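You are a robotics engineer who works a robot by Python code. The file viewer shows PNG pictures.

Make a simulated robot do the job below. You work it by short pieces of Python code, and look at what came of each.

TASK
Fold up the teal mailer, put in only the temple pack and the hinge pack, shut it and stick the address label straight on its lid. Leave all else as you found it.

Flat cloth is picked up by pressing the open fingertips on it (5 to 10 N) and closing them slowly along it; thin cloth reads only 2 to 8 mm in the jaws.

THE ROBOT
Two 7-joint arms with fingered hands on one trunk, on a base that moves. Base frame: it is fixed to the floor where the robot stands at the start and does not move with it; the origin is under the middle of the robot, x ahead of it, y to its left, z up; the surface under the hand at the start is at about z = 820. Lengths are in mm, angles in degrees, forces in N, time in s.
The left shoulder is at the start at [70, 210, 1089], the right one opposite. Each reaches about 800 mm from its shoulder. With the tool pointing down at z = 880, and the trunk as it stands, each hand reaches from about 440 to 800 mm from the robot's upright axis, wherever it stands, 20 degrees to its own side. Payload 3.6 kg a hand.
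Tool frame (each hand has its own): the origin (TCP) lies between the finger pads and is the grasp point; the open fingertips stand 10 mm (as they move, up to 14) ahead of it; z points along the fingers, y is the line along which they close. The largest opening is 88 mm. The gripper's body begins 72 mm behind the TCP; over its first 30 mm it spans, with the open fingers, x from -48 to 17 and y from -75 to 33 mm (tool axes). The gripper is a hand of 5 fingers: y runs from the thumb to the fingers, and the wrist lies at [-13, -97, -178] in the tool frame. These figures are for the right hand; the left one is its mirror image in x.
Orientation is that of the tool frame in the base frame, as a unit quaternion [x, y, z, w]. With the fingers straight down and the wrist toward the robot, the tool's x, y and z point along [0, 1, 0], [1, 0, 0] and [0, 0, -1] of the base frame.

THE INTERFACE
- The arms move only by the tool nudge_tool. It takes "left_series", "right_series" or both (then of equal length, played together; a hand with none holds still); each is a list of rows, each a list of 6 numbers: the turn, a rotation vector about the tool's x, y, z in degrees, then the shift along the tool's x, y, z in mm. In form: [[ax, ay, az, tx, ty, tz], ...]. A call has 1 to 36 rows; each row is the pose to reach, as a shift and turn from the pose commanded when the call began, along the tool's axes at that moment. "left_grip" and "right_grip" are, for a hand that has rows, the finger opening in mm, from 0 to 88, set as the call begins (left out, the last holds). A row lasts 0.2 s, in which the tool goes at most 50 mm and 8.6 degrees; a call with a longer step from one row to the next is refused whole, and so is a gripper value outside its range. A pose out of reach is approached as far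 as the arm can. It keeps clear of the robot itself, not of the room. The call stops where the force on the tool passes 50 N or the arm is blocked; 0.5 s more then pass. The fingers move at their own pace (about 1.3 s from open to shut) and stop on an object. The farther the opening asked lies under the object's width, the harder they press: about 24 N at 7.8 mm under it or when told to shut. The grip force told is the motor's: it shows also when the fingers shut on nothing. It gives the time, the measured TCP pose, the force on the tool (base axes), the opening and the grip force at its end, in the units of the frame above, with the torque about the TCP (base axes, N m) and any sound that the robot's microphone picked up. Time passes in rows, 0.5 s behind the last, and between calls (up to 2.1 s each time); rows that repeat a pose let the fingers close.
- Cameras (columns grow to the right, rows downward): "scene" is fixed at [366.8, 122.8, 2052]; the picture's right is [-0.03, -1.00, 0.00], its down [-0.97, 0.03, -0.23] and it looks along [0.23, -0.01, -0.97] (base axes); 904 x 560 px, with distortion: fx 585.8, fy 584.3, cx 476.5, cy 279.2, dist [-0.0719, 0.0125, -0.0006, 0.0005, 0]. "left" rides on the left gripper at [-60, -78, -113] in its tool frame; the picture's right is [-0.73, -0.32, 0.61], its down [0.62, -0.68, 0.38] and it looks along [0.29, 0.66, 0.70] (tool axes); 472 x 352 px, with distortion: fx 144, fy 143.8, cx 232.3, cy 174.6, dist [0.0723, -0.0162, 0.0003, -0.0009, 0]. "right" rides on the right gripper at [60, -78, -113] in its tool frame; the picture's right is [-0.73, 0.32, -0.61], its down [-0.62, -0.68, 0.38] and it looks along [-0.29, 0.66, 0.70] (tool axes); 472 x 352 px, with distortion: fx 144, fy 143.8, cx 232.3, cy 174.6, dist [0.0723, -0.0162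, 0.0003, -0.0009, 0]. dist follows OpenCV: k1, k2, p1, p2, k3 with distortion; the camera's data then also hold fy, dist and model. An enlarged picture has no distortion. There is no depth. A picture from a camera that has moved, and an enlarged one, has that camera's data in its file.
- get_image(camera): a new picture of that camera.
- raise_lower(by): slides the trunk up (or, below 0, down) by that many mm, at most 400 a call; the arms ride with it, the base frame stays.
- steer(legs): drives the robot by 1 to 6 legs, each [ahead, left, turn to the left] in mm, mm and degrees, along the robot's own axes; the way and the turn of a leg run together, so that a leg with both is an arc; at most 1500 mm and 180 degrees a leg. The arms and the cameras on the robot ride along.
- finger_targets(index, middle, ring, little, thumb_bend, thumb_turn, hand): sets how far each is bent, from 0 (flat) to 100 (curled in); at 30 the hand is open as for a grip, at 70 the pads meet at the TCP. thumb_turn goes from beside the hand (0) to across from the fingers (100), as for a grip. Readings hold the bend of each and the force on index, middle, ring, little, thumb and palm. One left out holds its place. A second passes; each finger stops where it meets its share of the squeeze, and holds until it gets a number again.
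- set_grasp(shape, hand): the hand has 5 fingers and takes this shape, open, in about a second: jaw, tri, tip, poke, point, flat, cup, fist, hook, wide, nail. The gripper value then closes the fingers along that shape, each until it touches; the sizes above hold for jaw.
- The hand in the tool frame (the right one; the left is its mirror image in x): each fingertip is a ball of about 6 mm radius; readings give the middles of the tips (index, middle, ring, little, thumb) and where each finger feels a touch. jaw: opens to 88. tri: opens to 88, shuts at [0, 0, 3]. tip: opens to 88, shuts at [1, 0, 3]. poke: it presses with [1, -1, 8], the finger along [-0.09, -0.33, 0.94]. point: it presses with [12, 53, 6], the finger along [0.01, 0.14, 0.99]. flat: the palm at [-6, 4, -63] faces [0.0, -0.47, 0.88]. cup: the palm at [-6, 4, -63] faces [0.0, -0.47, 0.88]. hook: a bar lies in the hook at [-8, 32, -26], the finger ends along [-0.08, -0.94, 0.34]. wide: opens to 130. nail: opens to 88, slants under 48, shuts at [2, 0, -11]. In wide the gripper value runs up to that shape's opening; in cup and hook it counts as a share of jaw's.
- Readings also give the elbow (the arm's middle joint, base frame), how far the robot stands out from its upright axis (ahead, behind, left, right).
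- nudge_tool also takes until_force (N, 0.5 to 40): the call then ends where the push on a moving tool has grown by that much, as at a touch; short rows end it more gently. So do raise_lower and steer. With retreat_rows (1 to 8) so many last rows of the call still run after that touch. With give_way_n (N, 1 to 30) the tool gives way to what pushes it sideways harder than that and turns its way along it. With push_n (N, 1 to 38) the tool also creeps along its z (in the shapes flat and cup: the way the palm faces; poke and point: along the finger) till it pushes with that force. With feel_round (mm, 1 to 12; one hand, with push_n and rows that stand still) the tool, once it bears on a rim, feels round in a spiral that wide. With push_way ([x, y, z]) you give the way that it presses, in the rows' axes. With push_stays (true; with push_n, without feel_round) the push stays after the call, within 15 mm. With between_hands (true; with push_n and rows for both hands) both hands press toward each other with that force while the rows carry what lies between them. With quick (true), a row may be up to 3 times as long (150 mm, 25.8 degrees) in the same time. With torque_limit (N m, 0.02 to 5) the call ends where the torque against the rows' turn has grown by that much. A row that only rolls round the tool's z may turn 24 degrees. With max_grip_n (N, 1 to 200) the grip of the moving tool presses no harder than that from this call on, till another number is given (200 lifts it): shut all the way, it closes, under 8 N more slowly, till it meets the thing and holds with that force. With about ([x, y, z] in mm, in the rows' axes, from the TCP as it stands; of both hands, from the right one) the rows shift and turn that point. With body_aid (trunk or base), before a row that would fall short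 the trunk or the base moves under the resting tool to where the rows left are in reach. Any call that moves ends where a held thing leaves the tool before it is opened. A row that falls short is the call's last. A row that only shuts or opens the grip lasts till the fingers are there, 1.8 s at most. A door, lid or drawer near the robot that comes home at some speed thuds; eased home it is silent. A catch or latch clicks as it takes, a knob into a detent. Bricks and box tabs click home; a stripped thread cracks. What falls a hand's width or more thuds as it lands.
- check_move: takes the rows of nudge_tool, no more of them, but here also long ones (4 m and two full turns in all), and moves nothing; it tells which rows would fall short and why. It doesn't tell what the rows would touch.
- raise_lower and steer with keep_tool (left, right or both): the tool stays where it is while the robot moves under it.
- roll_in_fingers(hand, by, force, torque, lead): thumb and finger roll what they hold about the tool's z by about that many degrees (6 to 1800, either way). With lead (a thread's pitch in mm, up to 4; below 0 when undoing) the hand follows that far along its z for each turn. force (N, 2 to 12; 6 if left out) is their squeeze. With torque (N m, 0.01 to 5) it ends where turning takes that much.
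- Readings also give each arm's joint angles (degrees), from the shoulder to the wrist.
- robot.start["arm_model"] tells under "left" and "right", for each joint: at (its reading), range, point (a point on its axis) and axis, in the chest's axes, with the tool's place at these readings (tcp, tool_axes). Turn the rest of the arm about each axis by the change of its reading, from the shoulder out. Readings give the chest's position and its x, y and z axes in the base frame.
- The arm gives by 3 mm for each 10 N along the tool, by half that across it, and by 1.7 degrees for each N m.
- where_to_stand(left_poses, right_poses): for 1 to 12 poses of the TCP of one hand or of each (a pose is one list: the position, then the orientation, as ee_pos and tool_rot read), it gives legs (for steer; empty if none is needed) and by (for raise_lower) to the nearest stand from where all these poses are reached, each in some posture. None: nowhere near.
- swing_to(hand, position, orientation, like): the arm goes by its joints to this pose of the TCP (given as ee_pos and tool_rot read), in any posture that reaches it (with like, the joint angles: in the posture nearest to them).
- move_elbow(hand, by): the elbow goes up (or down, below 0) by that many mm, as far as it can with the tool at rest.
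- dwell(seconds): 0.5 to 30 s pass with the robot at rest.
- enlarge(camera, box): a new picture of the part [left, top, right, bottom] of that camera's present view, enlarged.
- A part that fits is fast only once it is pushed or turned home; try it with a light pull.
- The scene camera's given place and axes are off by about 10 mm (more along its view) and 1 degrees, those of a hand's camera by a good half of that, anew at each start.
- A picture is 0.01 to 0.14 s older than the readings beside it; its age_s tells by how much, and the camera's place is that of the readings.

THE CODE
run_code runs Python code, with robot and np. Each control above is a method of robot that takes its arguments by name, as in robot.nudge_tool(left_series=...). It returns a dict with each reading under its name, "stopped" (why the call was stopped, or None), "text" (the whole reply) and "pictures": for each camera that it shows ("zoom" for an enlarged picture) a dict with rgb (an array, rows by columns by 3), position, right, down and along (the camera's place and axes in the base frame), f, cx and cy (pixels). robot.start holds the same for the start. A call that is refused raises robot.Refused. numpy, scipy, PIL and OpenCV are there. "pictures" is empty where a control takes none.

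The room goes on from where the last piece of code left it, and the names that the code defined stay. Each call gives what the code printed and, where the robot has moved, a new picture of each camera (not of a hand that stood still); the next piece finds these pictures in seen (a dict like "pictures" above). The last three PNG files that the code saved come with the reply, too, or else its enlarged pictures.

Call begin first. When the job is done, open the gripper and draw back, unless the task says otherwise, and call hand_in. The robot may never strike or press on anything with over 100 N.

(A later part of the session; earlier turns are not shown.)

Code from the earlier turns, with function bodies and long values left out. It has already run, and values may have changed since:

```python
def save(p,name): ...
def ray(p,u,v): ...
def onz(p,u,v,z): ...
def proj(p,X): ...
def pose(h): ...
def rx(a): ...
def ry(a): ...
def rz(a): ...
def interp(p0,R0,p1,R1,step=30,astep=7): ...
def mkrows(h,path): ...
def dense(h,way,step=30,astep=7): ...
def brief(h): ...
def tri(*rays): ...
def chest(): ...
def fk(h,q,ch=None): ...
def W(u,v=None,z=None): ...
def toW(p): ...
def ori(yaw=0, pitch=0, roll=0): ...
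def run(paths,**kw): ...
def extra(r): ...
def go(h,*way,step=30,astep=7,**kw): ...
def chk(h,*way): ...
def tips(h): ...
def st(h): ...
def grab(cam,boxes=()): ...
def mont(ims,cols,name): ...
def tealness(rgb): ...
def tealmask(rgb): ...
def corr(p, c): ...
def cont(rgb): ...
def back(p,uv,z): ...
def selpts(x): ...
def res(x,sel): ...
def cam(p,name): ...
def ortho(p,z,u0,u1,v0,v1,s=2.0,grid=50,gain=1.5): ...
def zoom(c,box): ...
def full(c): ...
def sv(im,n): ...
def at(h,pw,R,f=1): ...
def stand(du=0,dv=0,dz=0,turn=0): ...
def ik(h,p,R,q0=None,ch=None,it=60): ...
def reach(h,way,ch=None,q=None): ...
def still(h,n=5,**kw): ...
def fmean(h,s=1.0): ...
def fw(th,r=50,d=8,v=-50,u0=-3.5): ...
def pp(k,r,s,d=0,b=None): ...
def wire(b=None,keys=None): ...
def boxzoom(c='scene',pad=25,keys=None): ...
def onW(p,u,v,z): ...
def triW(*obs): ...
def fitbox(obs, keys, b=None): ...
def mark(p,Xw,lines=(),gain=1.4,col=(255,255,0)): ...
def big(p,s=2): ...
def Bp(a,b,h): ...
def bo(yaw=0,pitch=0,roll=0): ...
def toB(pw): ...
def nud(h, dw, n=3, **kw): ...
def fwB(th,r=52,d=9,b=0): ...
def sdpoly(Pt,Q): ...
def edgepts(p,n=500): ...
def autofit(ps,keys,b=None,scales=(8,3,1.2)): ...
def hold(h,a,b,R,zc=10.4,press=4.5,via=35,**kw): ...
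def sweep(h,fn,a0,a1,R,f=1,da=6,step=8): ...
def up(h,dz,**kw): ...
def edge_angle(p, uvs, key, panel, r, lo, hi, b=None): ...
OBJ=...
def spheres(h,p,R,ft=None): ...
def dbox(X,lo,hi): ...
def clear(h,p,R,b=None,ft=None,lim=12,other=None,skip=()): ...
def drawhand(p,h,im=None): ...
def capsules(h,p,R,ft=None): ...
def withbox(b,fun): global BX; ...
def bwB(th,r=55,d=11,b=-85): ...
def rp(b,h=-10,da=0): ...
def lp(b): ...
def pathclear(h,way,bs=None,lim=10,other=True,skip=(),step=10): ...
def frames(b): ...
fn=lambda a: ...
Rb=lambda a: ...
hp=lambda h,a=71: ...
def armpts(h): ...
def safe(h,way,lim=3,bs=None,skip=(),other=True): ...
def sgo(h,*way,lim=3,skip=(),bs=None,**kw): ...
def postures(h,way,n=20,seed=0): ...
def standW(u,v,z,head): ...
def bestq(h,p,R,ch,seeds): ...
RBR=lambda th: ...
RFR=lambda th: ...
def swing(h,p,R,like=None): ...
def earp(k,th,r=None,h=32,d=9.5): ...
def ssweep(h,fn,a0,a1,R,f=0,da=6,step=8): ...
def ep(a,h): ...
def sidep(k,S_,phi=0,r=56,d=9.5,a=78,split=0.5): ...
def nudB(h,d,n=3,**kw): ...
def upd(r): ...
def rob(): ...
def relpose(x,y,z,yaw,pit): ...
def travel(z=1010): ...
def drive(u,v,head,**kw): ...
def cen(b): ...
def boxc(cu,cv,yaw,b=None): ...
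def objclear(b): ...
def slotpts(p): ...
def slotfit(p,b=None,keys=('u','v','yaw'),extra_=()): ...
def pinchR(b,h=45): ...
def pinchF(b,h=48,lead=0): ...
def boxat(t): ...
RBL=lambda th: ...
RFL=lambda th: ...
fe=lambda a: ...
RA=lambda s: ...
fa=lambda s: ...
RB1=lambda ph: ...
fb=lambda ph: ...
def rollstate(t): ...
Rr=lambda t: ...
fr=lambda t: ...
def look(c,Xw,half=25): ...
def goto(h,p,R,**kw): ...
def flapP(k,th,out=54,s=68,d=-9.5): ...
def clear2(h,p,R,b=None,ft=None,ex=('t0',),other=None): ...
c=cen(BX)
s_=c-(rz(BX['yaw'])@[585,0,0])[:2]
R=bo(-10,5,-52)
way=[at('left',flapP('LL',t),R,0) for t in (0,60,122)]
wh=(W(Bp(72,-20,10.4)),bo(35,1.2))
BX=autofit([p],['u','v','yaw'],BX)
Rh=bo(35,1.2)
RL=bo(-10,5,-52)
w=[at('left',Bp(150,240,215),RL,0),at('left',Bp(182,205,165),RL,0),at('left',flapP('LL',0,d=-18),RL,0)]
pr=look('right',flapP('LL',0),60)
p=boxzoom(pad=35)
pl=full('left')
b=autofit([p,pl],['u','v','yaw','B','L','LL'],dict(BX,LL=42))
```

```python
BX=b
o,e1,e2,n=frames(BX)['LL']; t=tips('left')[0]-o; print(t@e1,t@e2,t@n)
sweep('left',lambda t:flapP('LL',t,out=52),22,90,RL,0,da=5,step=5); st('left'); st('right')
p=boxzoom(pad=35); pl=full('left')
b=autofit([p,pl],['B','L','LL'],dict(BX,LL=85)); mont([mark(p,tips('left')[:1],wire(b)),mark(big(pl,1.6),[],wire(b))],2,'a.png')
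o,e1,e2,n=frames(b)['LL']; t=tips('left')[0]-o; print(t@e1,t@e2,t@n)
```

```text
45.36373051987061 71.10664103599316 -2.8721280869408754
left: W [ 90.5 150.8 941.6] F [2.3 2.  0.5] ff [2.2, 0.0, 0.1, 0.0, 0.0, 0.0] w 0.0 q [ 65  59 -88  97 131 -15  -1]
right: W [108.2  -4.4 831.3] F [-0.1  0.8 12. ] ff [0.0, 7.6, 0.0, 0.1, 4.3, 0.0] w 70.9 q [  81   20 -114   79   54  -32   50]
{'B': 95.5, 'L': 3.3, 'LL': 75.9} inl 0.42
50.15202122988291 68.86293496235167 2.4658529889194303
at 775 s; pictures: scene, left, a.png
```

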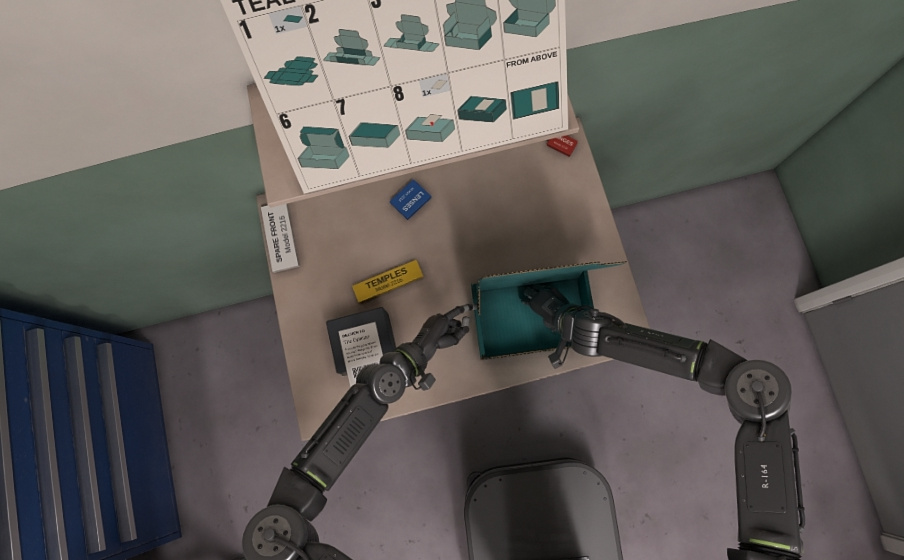

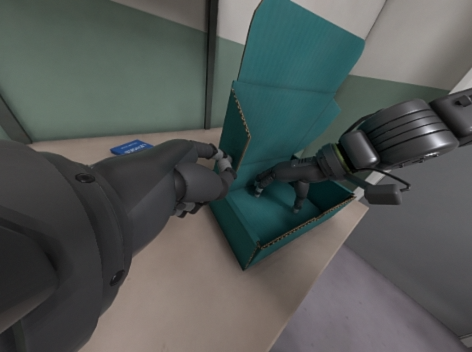

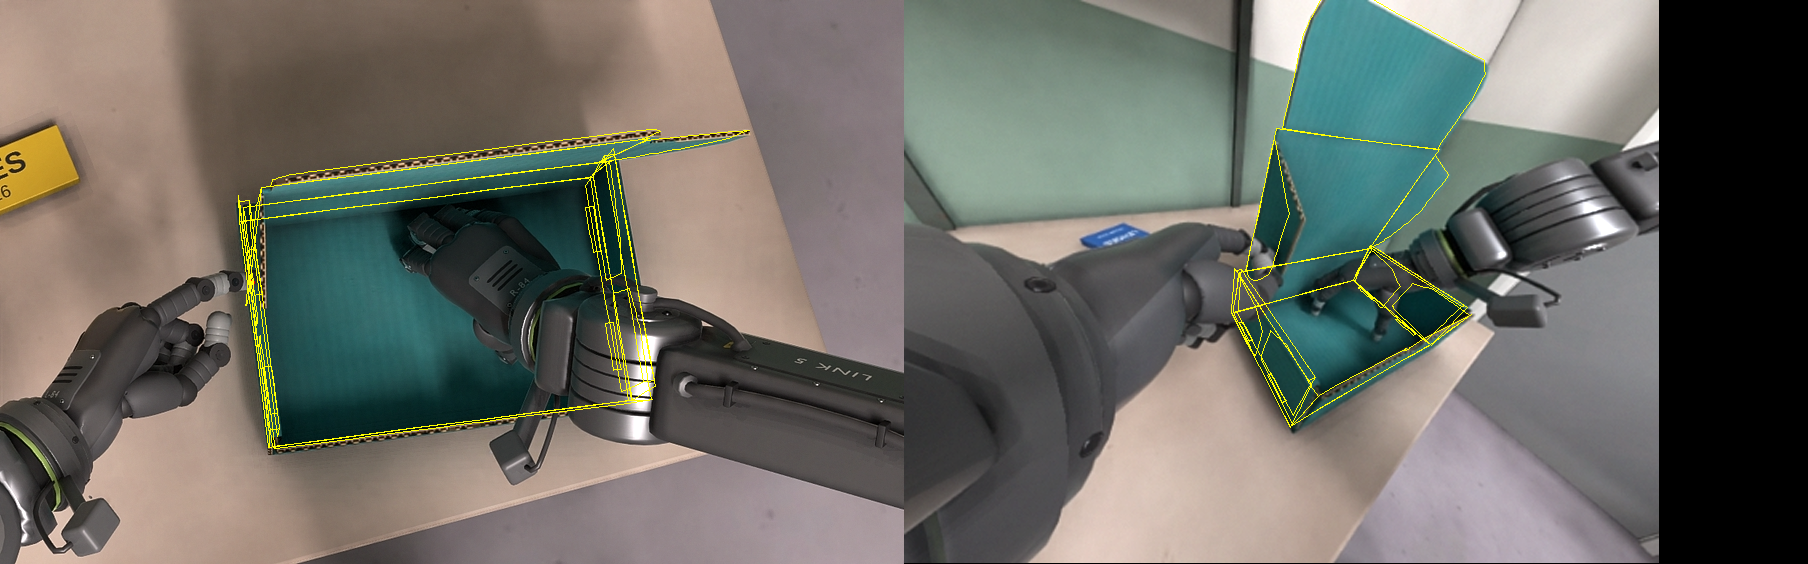

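```python
b0=dict(BX); b1=dict(BX,B=89,L=0)
def fP(k,th,b,out=52,s=68,d=-9.5): return pp(k,out,s,d,dict(b,**{k:th}))
go('left',at('left',fP('LL',92,b1),RL,0),step=4); st('left')
BX=b1
sweep('left',lambda t:flapP('LL',t,out=52),92,120,RL,0,da=4,step=4); st('left')
p1=look('scene',flapP('LL',100),30); pl1=look('left',pp('LL',40,100,0,dict(BX,LL=110)),70)
sweep('left',lambda t:flapP('LL',t,out=52),120,65,RL,0,da=6,step=6); st('left')
p2=look('scene',flapP('LL',100),30); pl2=look('left',pp('LL',40,100,0,dict(BX,LL=90)),70)
ka=['LL','L','SL']
mont([mark(p1,[],wire(dict(BX,LL=120),ka)),mark(big(pl1,1.6),[],wire(dict(BX,LL=120),ka)),mark(p2,[],wire(dict(BX,LL=86),ka)),mark(big(pl2,1.6),[],wire(dict(BX,LL=86),ka))],2,'a.png')
```

```text
left: W [105.2 147.2 951.3] F [-0.2  2.2  0.1] ff [1.6, 0.1, 0.1, 0.0, 0.1, 0.1] w 80.7 q [ 67  57 -88  94 131 -17   0]
left: W [108.9 117.6 949.6] F [0.1 3.  0.2] ff [2.7, 0.0, 0.1, 0.0, 0.0, 0.0] w 0.0 q [ 70  53 -93  93 127 -13   6]
left: W [118.2 168.5 951.1] F [-0.3  0.8  0.5] ff [0.1, 0.0, 0.0, 0.1, 0.0, 0.0] w 80.7 q [ 66  57 -86  89 135 -22  -5]
at 782 s; pictures: scene, left, a.png
```

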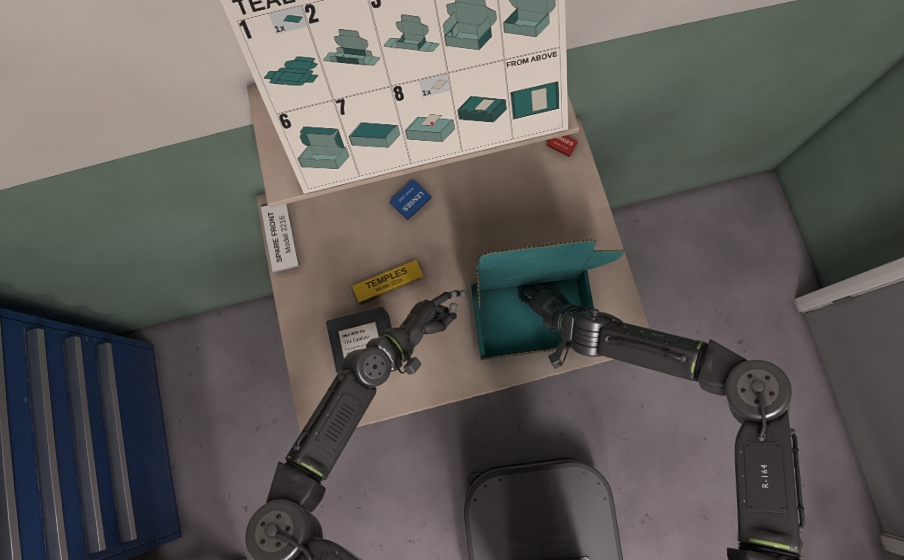

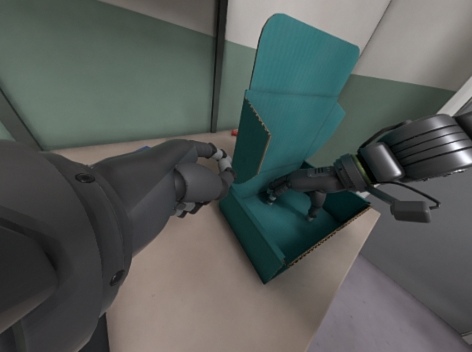

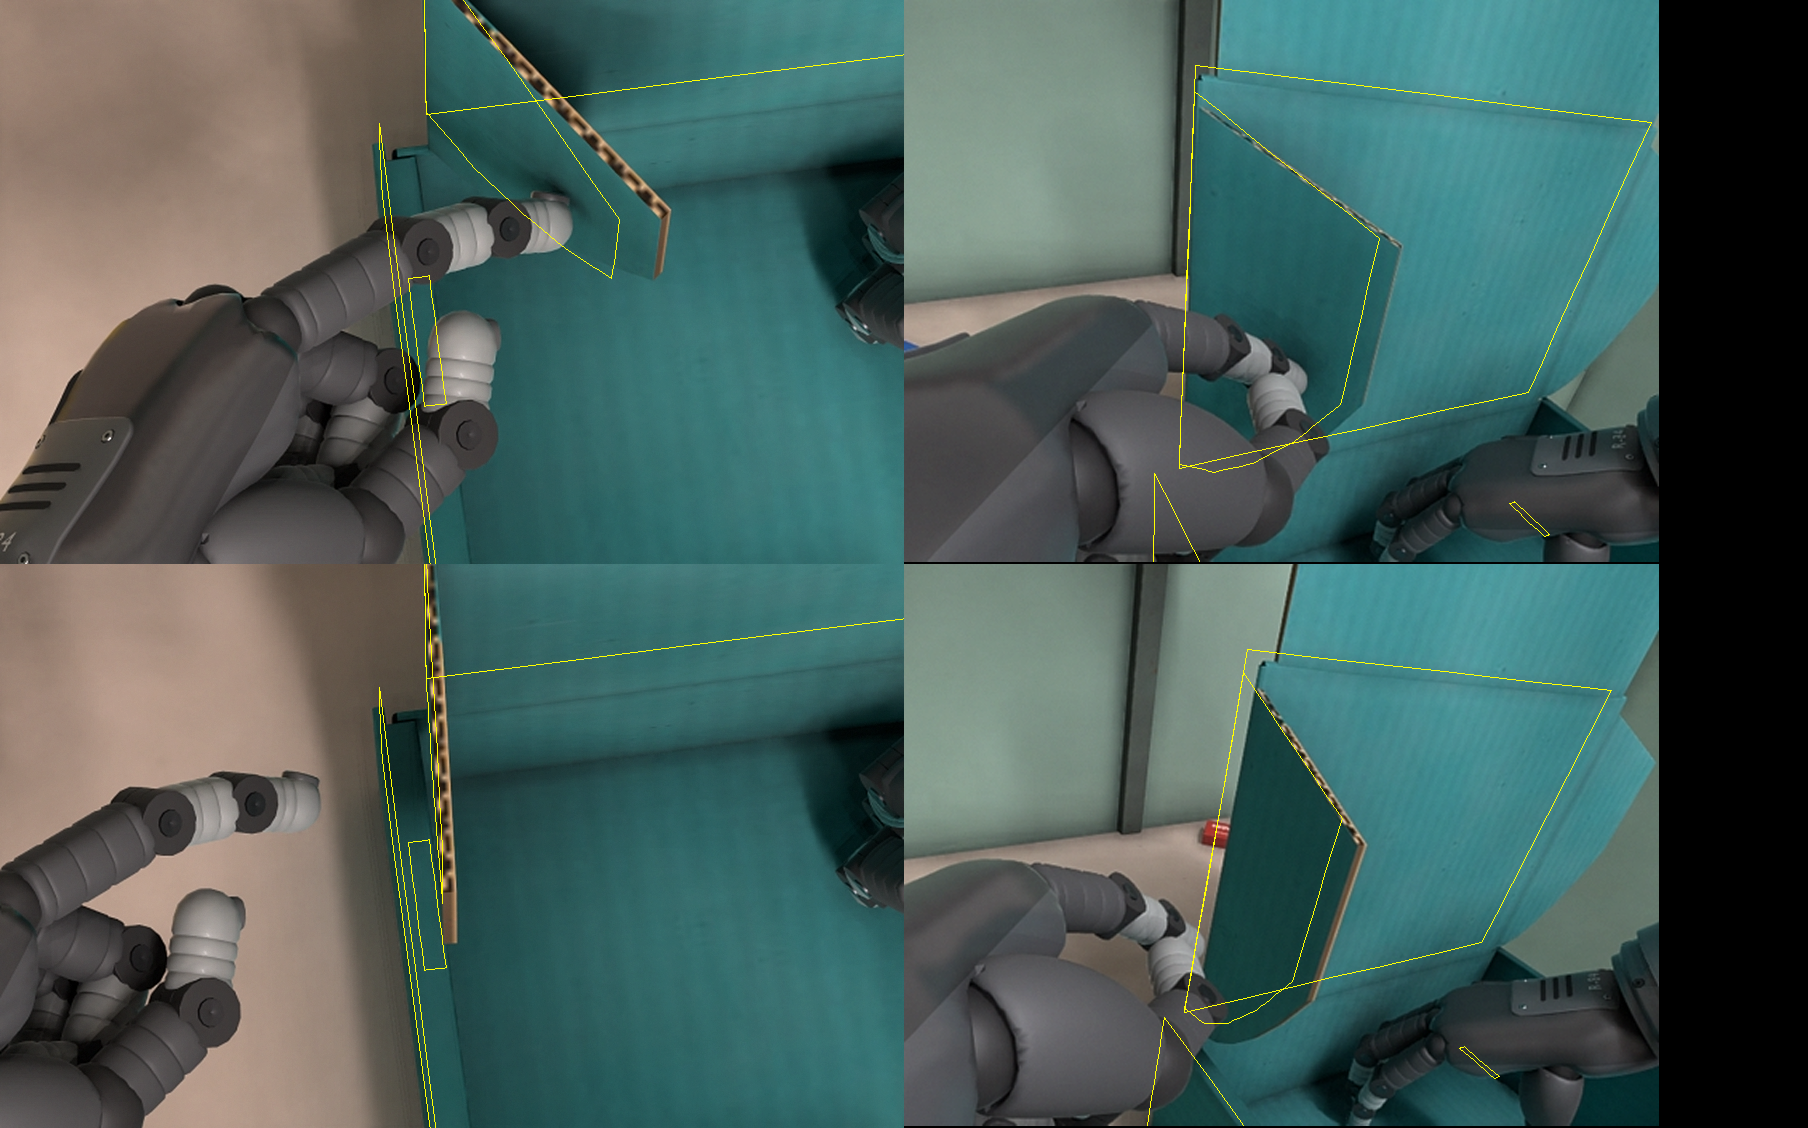

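```python
sweep('left',lambda t:flapP('LL',t,out=52),65,124,RL,0,da=5,step=6); st('left')
sweep('left',lambda t:flapP('LL',t,out=52),124,65,RL,0,da=6,step=6)
p2=look('scene',flapP('LL',100),36); pl2=look('left',pp('LL',40,100,0,dict(BX,LL=90)),70)
mont([mark(p2,[],wire(dict(BX,LL=90),ka)),mark(big(pl2,1.6),[],wire(dict(BX,LL=90),ka))],2,'a.png')
```

```text
left: W [109.1 117.3 950.7] F [0.3 2.3 0.8] ff [2.2, 0.0, 0.0, 0.0, 0.0, 0.1] w 80.7 q [ 72  53 -95  94 128 -12   7]
at 787 s; pictures: scene, left, a.png
```

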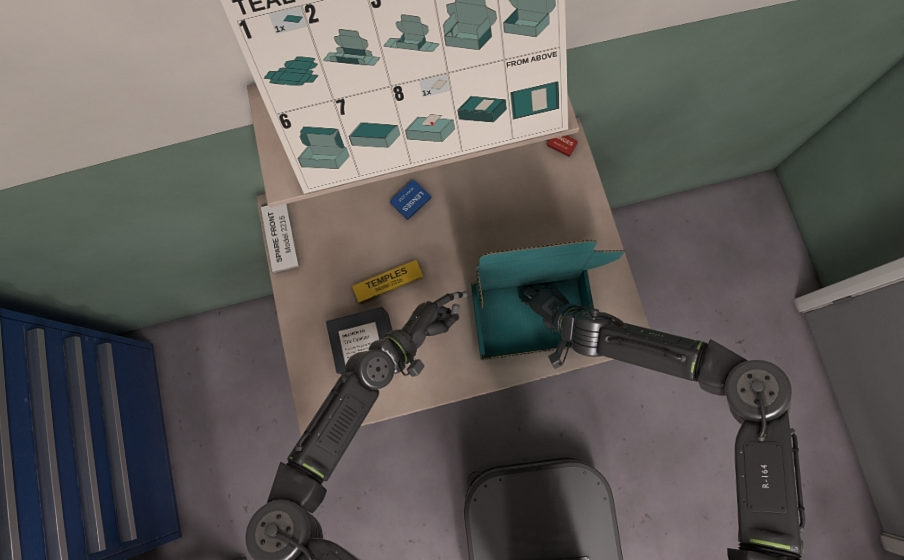

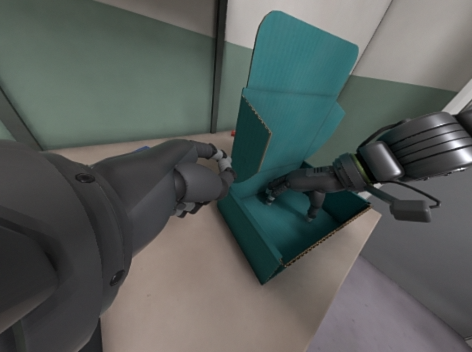

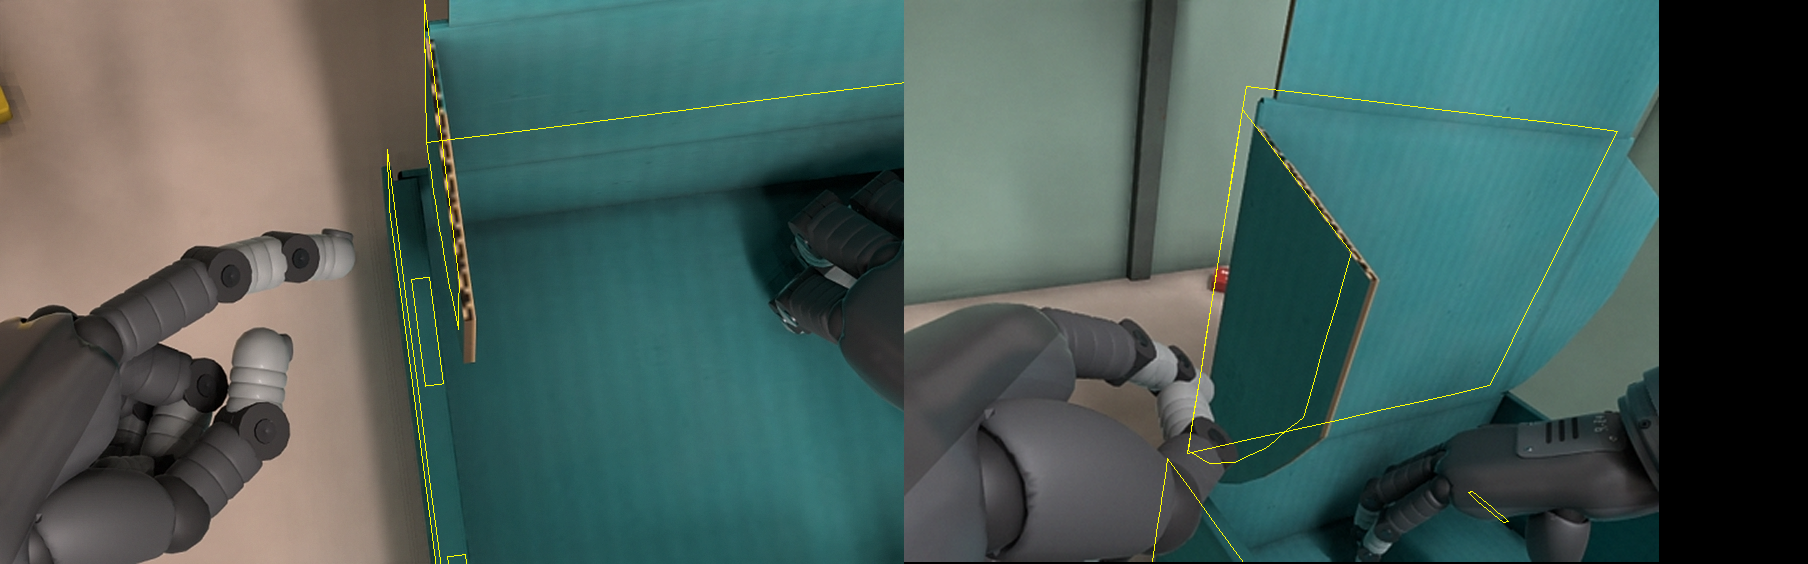

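```python
BX=dict(BX,LL=90,B=92,L=-2)
up('right',20); st('right')
sgo('right',(W(Bp(65,-22,110)),bo(35,1.2)),(W(Bp(20,-110,160)),bo(25,5)),(W(Bp(20,-240,190)),bo(15,5)),step=25)
sgo('left',at('left',Bp(90,175,175),RL,0),(W(Bp(10,190,190)),bo(-20,5,-20)),step=25)
upd(robot.set_grasp(shape='jaw',hand='left')); upd(robot.set_grasp(shape='point',hand='right')); upd(robot.dwell(seconds=1.0))
Rh=bo(-35,1.2)
w=[(W(Bp(5,120,165)),bo(-30,3)),(W(Bp(40,35,130)),Rh),(W(Bp(70,20,100)),Rh)]
print(pathclear('left',w),reach('left',w))
sgo('left',*w,left_grip=72)
p=boxzoom(pad=35); pr=look('right',Bp(120,0,150),110); pl=full('left')
b=autofit([p,pr],['u','v','yaw','B','L'],BX); mont([mark(p,[],wire(b)),mark(big(pr,1.6),[],wire(b))],2,'a.png')
```

```text
right off by 5.3 mm 0.6 deg; right joints allow a turn about the tool's z of: [110.0, -10.0]
right: W [106.3  -5.1 846.4] F [ 0.3  0.2 -0.9] ff [0.0, 0.1, 0.0, 0.1, 0.0, 0.1] w 72.7 q [  83   21 -114   82   55  -33   50]
{'LL': (4, 't3', '11/23'), 'L': (10, 't3', '23/23')} ok j4:27, ok j6:27, ok j6:30
{'u': 39.2, 'v': 22.4, 'yaw': -7.7, 'B': 95.7, 'L': -5.9} inl 0.42
at 801 s; pictures: scene, right, left, a.png
```

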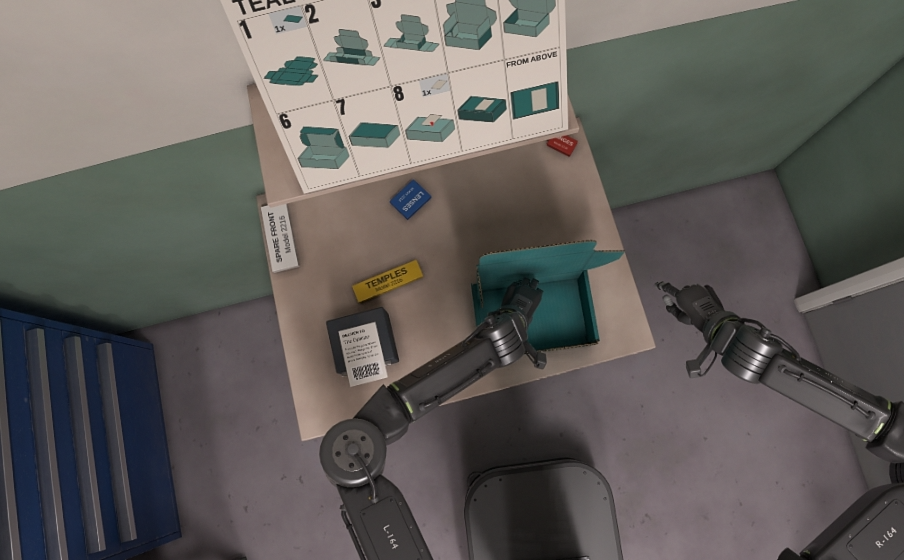

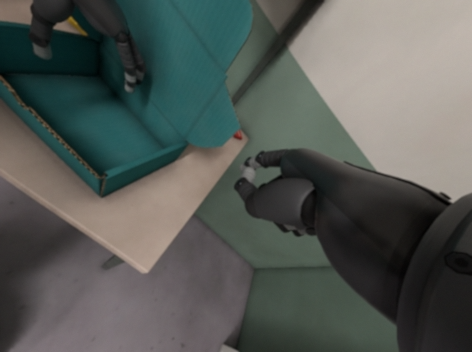

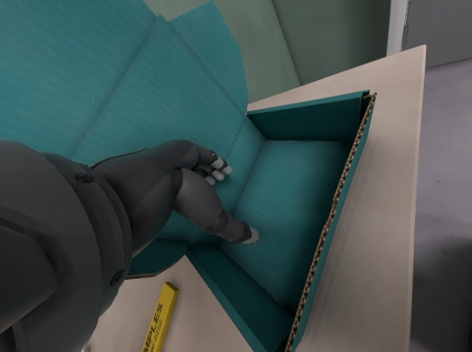

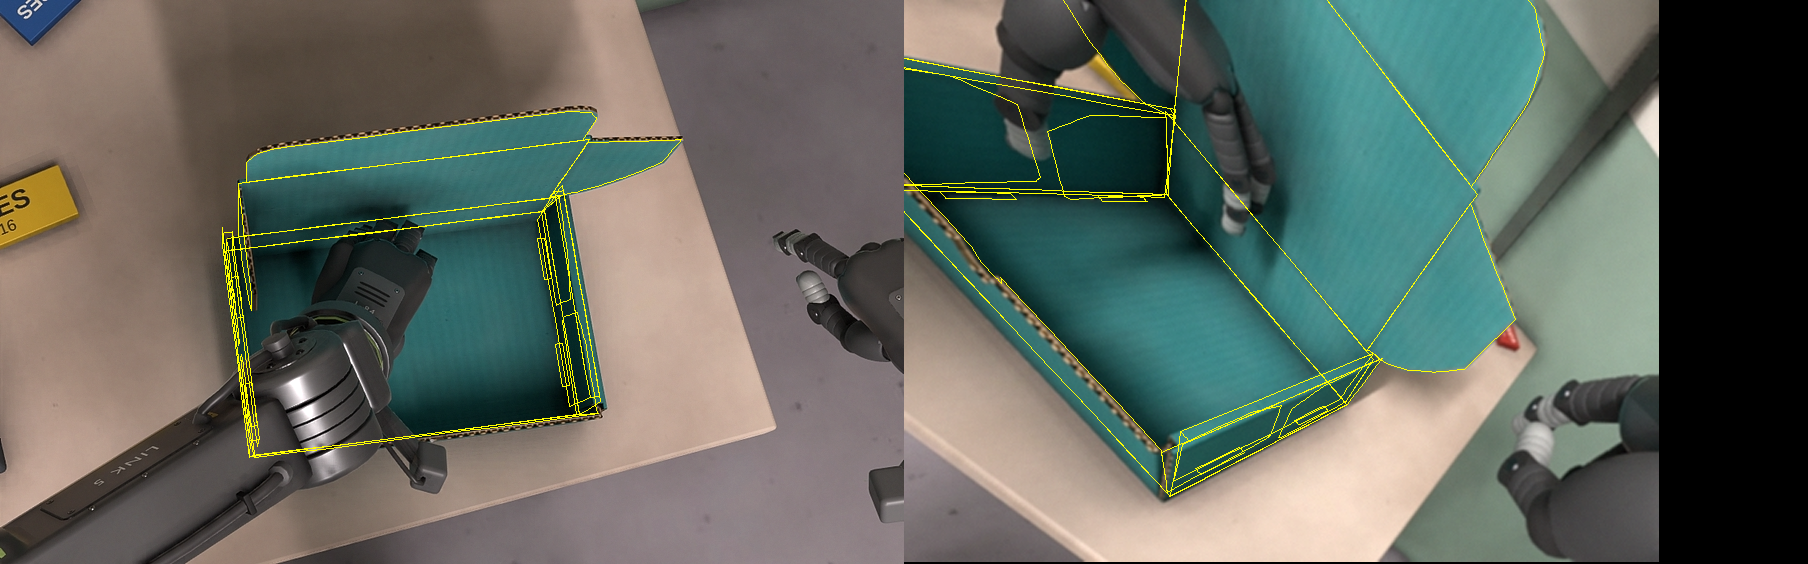

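```python
BX=autofit([p,pr],['u','v','yaw','B','F'],dict(BX,L=0,B=89,u=36))
Rh=bo(-35,0.6)
sgo('left',(W(Bp(64,20,90)),Rh),(W(Bp(64,20,35)),Rh),step=15)
hold('left',64,20,Rh,press=6)
RR=bo(10,5,52)
w=[at('right',Bp(150,-240,215),RR,0),at('right',Bp(175,-205,165),RR,0),at('right',flapP('LR',0,d=-16),RR,0)]
print(pathclear('right',w),reach('right',w))
sgo('right',*w,step=20); st('right'); print(toB(tips('right')[0]))
p=boxzoom(pad=35); pr=full('right'); mont([mark(p,tips('right')[:1],wire()),mark(big(pr,1.6),tips('right')[:1],wire())],2,'a.png')
```

```text
{'u': 45.9, 'v': 21.4, 'yaw': -7.6, 'B': 92.7, 'F': 78.4} inl 0.4
left off by 5.1 mm 0.9 deg; left joints allow a turn about the tool's z of: [10.0, -110.0]
left: W [113.3  33.  831.3] F [-2.8  0.9 14.8] ff [0.1, 10.7, 0.1, 0.0, 4.6, 0.0] w 73.3 q [  74   24 -105   79   50  -34   44]
{'LR': (5, 'tht', '26/26')} ok j6:30, ok j6:27, ok j6:31
right: W [ 131.3 -166.9  950.4] F [ 0.  -0.8 -0.1] ff [0.0, 0.0, 0.0, 0.0, 0.0, 0.0] w 80.6 q [ 62  46 -76  68 137 -34 -14]
[ 159.9 -159.2  141.7]
at 810 s; pictures: scene, right, left, a.png
```

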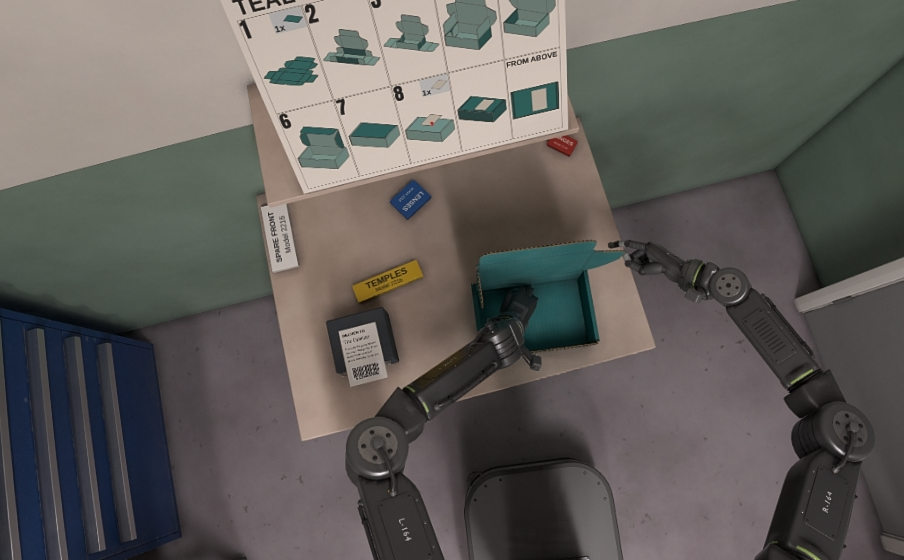

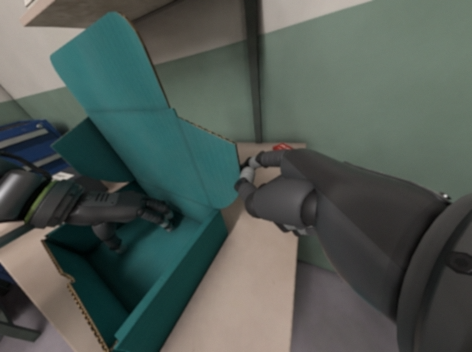

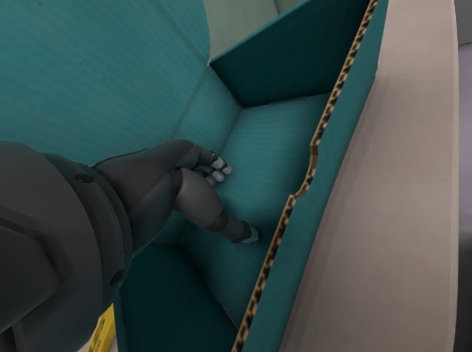

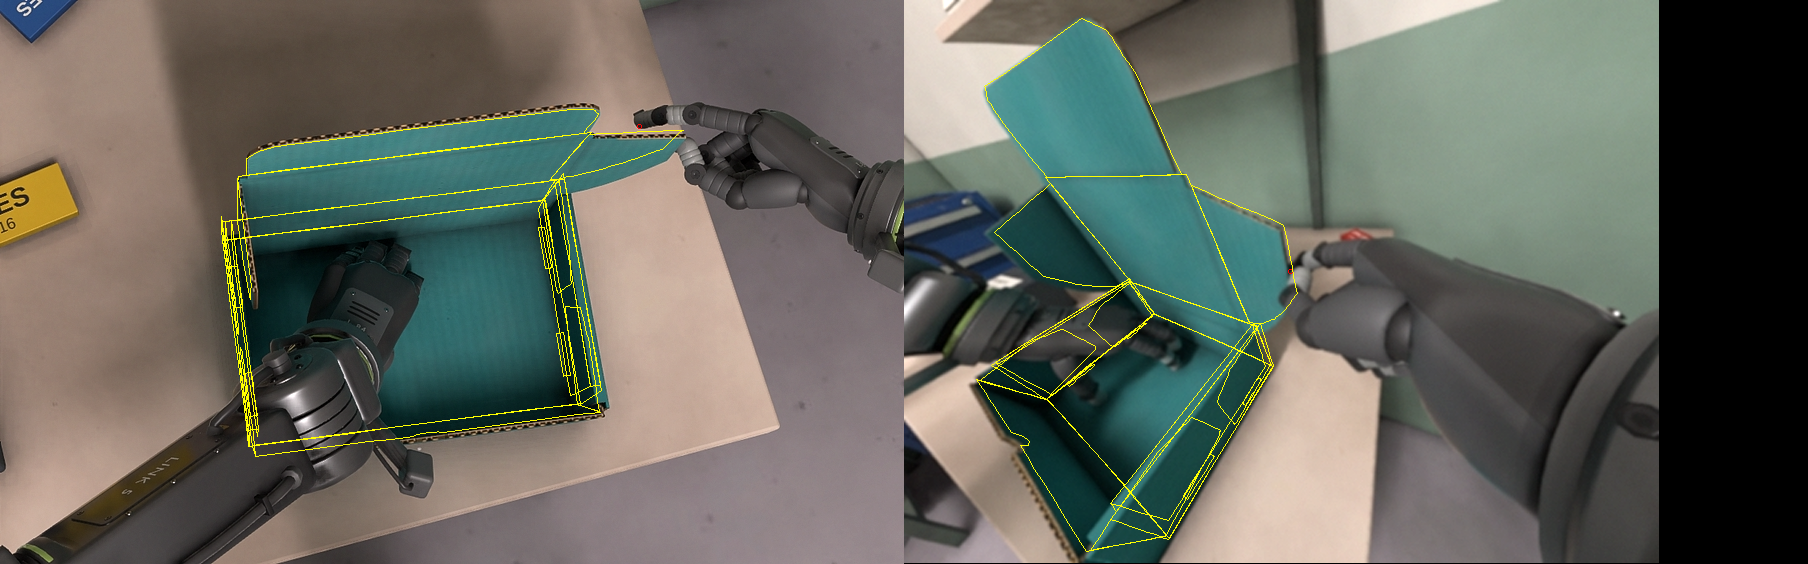

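```python
BX=dict(BX,u=34.0,v=22.6,yaw=-7.7,B=89.3,F=87,L=0)
im0=mark(p,tips('right')[:1],wire()); im1=mark(big(pr,1.6),tips('right')[:1],wire())
print(toB(tips('right')[0]),toB(flapP('LR',0)))
bf=dict(BX,B=93,L=2)
go('right',at('right',fP('LR',0,BX,53),RR,0),step=4)
go('right',at('right',fP('LR',8,bf,53),RR,0),step=4); st('right')
sweep('right',lambda t:fP('LR',t,bf,52),8,60,RR,0,da=5,step=5); st('right'); st('left')
p=boxzoom(pad=35); pr=full('right'); b=dict(bf,LR=60)
mont([im0,im1,mark(p,tips('right')[:1],wire(b)),mark(big(pr,1.6),[],wire(b))],2,'a.png')
```

```text
[ 172.1 -158.6  141.7] [ 161.7 -162.4  141.4]
right: W [ 100.6 -165.8  952.1] F [ 0.6 -0.6  0. ] ff [1.0, 0.0, 0.0, 0.1, 0.0, 0.0] w 0.0 q [ 62  52 -80  79 138 -28 -12]
right: W [  61.9 -143.4  945.5] F [ 1.6 -1.3 -0.4] ff [2.3, 0.1, 0.1, 0.0, 0.1, 0.0] w 80.4 q [ 61  58 -83  91 134 -20  -7]
left: W [112.2  33.2 831.3] F [ 0.8 -0.7 14.5] ff [0.1, 5.3, 0.0, 0.1, 8.6, 0.0] w 72.5 q [  74   24 -105   79   52  -35   43]
at 816 s; pictures: scene, right, a.png
```

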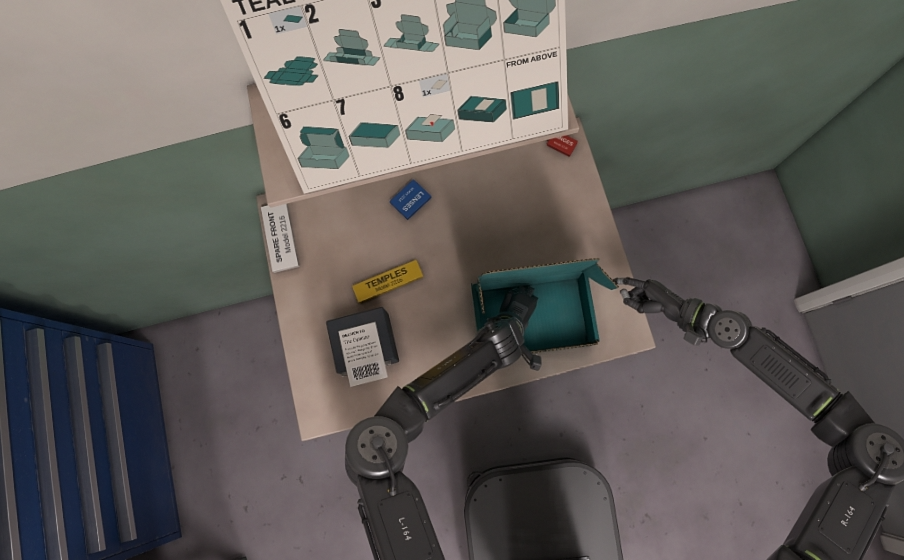

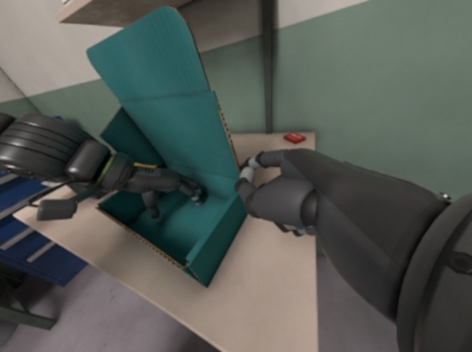

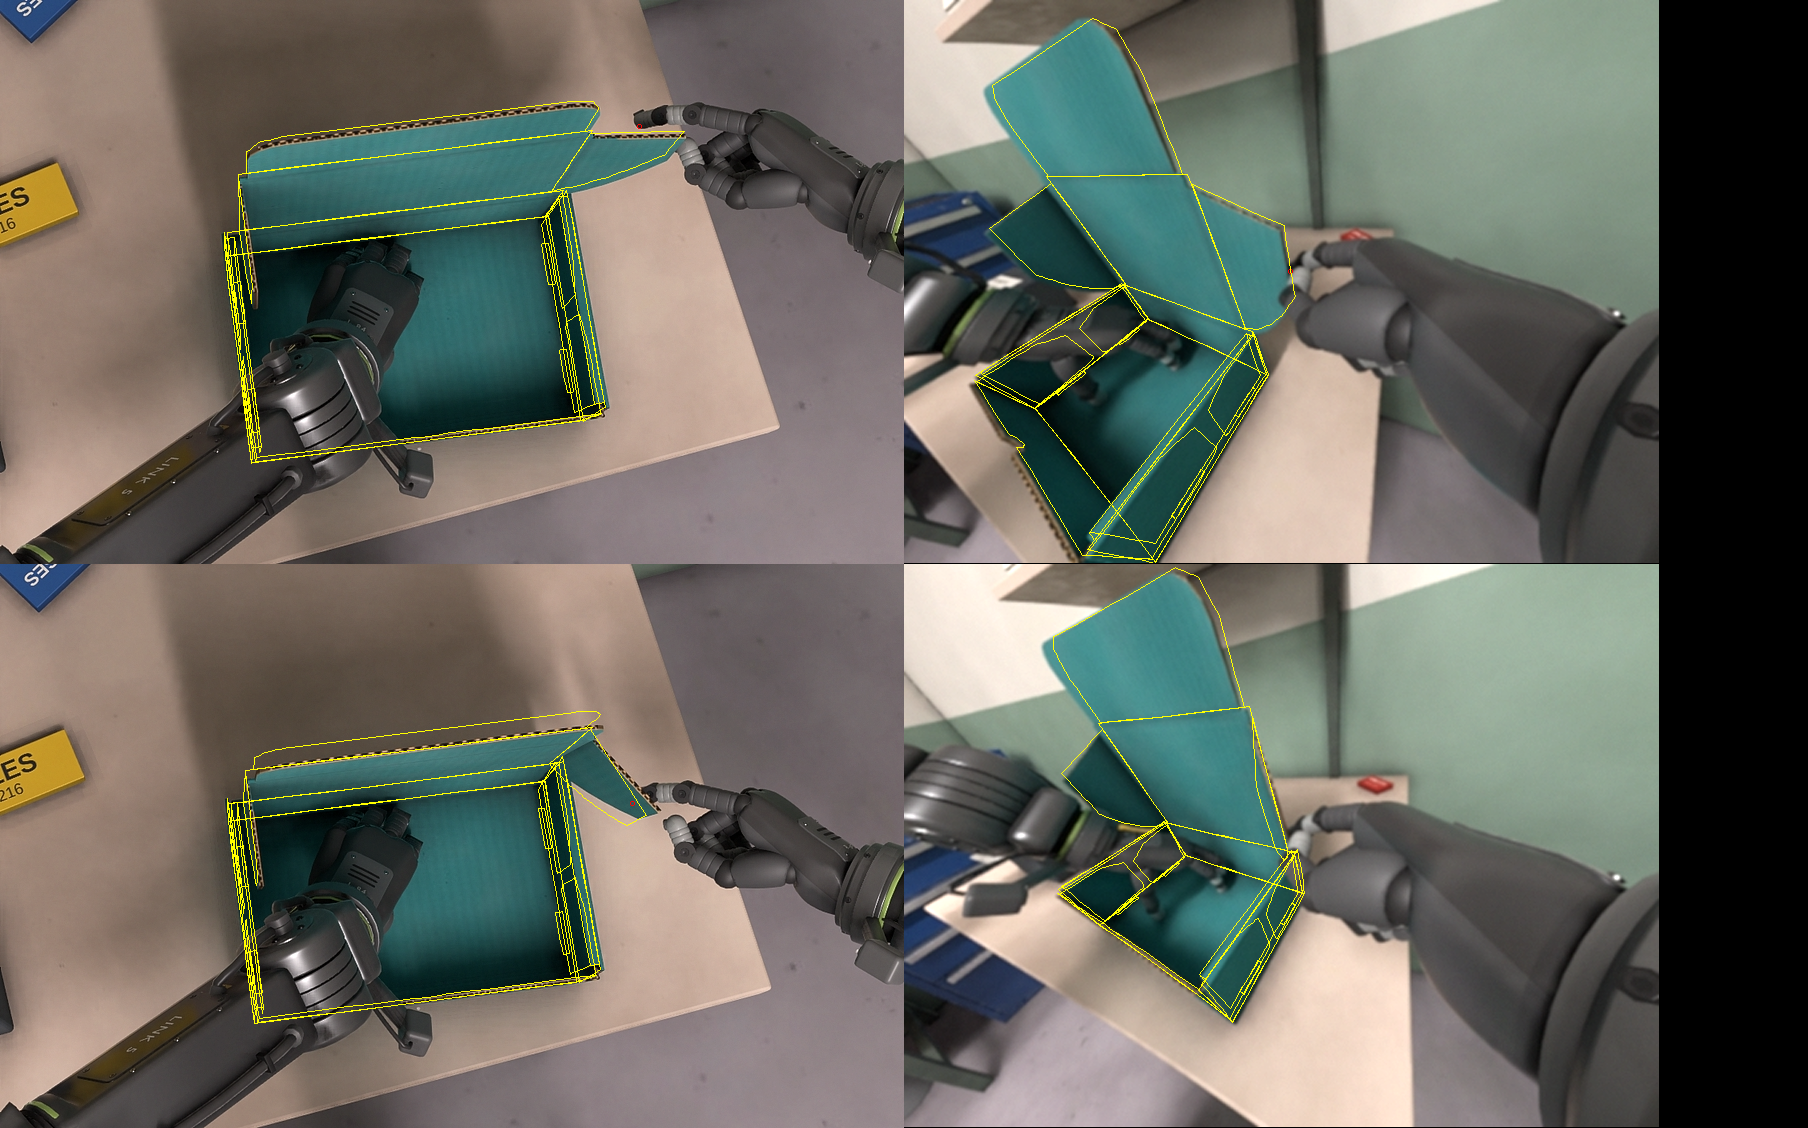

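```python
sweep('right',lambda t:fP('LR',t,bf,52),60,88,RR,0,da=5,step=5); st('right')
b1=dict(BX,B=88,L=0)
go('right',at('right',fP('LR',92,b1),RR,0),step=4)
sweep('right',lambda t:fP('LR',t,b1),92,122,RR,0,da=4,step=4); st('right')
p1=look('scene',flapP('LR',100),36)
sweep('right',lambda t:fP('LR',t,b1),122,65,RR,0,da=6,step=6); st('right')
p2=look('scene',flapP('LR',100),36); pr2=look('right',pp('LR',40,100,0,dict(BX,LR=90)),80)
kb=['LR','L','SR']
mont([mark(p1,[],wire(dict(BX,LR=126),kb)),mark(p2,[],wire(dict(BX,LR=90),kb)),mark(big(pr2,1.6),[],wire(dict(BX,LR=90),kb))],2,'a.png')
```

```text
right: W [  57.  -117.   943.9] F [ 0.3 -1.7  1.2] ff [2.3, 0.1, 0.0, 0.0, 0.0, 0.1] w 0.2 q [ 63  57 -87  95 130 -15  -1]
right: W [ 77.5 -90.2 951.5] F [-1.2 -1.6  0.1] ff [2.3, 0.0, 0.0, 0.0, 0.0, 0.0] w 0.0 q [ 70  52 -94  92 128 -12   4]
right: W [  75.8 -139.6  951. ] F [ 0.1 -0.7  0.3] ff [0.0, 0.0, 0.0, 0.0, 0.0, 0.0] w 80.5 q [ 63  55 -84  88 135 -21  -7]
at 825 s; pictures: scene, right, a.png
```

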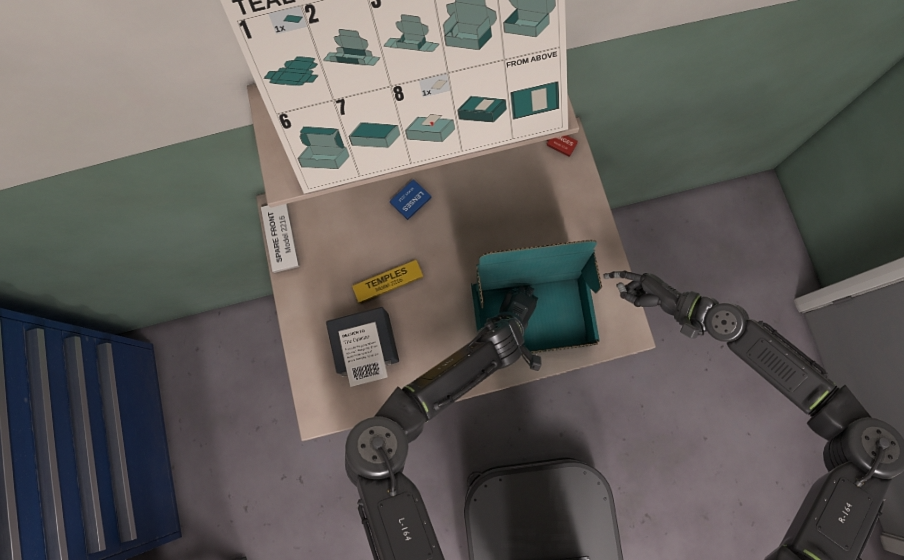

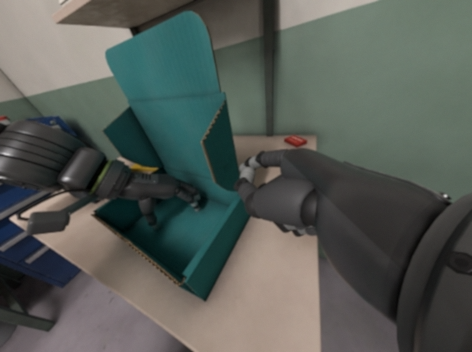

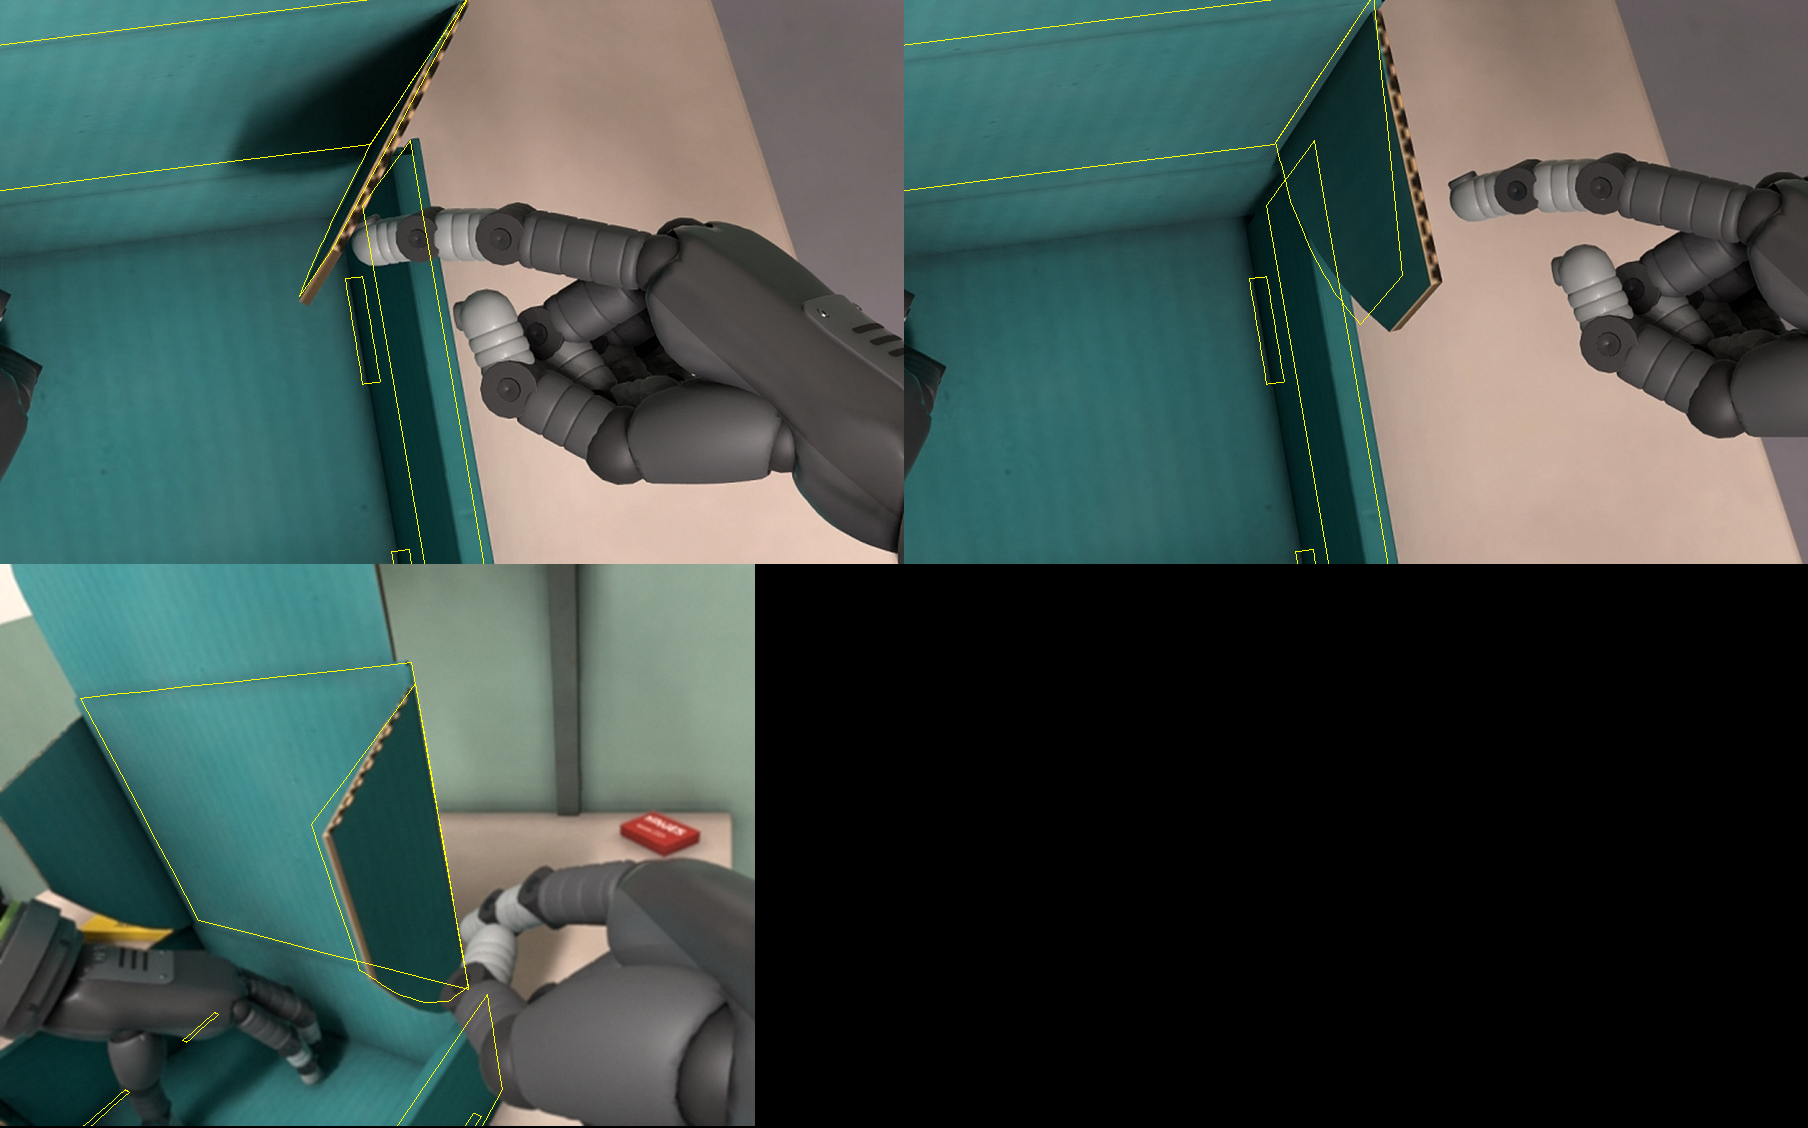

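```python
sweep('right',lambda t:fP('LR',t,b1),65,127,RR,0,da=5,step=6); st('right')
sweep('right',lambda t:fP('LR',t,b1),127,60,RR,0,da=6,step=6)
p2=look('scene',flapP('LR',100),36); pr2=look('right',pp('LR',40,100,0,dict(BX,LR=90)),80)
ph=look('right',[482,-168,828],14); ph2=look('scene',[482,-168,828],18)
mont([mark(p2,[],wire(dict(BX,LR=90),kb)),mark(big(pr2,1.6),[],wire(dict(BX,LR=90),kb)),mark(ph2,[[*q,832] for q in OBJ['hinge']]),mark(big(ph,1.6),[[*q,832] for q in OBJ['hinge']])],2,'a.png')
```

```text
right: W [ 76.5 -84.1 951.7] F [-2.  -2.4  1.2] ff [2.0, 0.0, 0.0, 0.1, 0.0, 0.0] w 0.0 q [ 70  51 -95  93 127 -11   5]
at 831 s; pictures: scene, right, a.png
```

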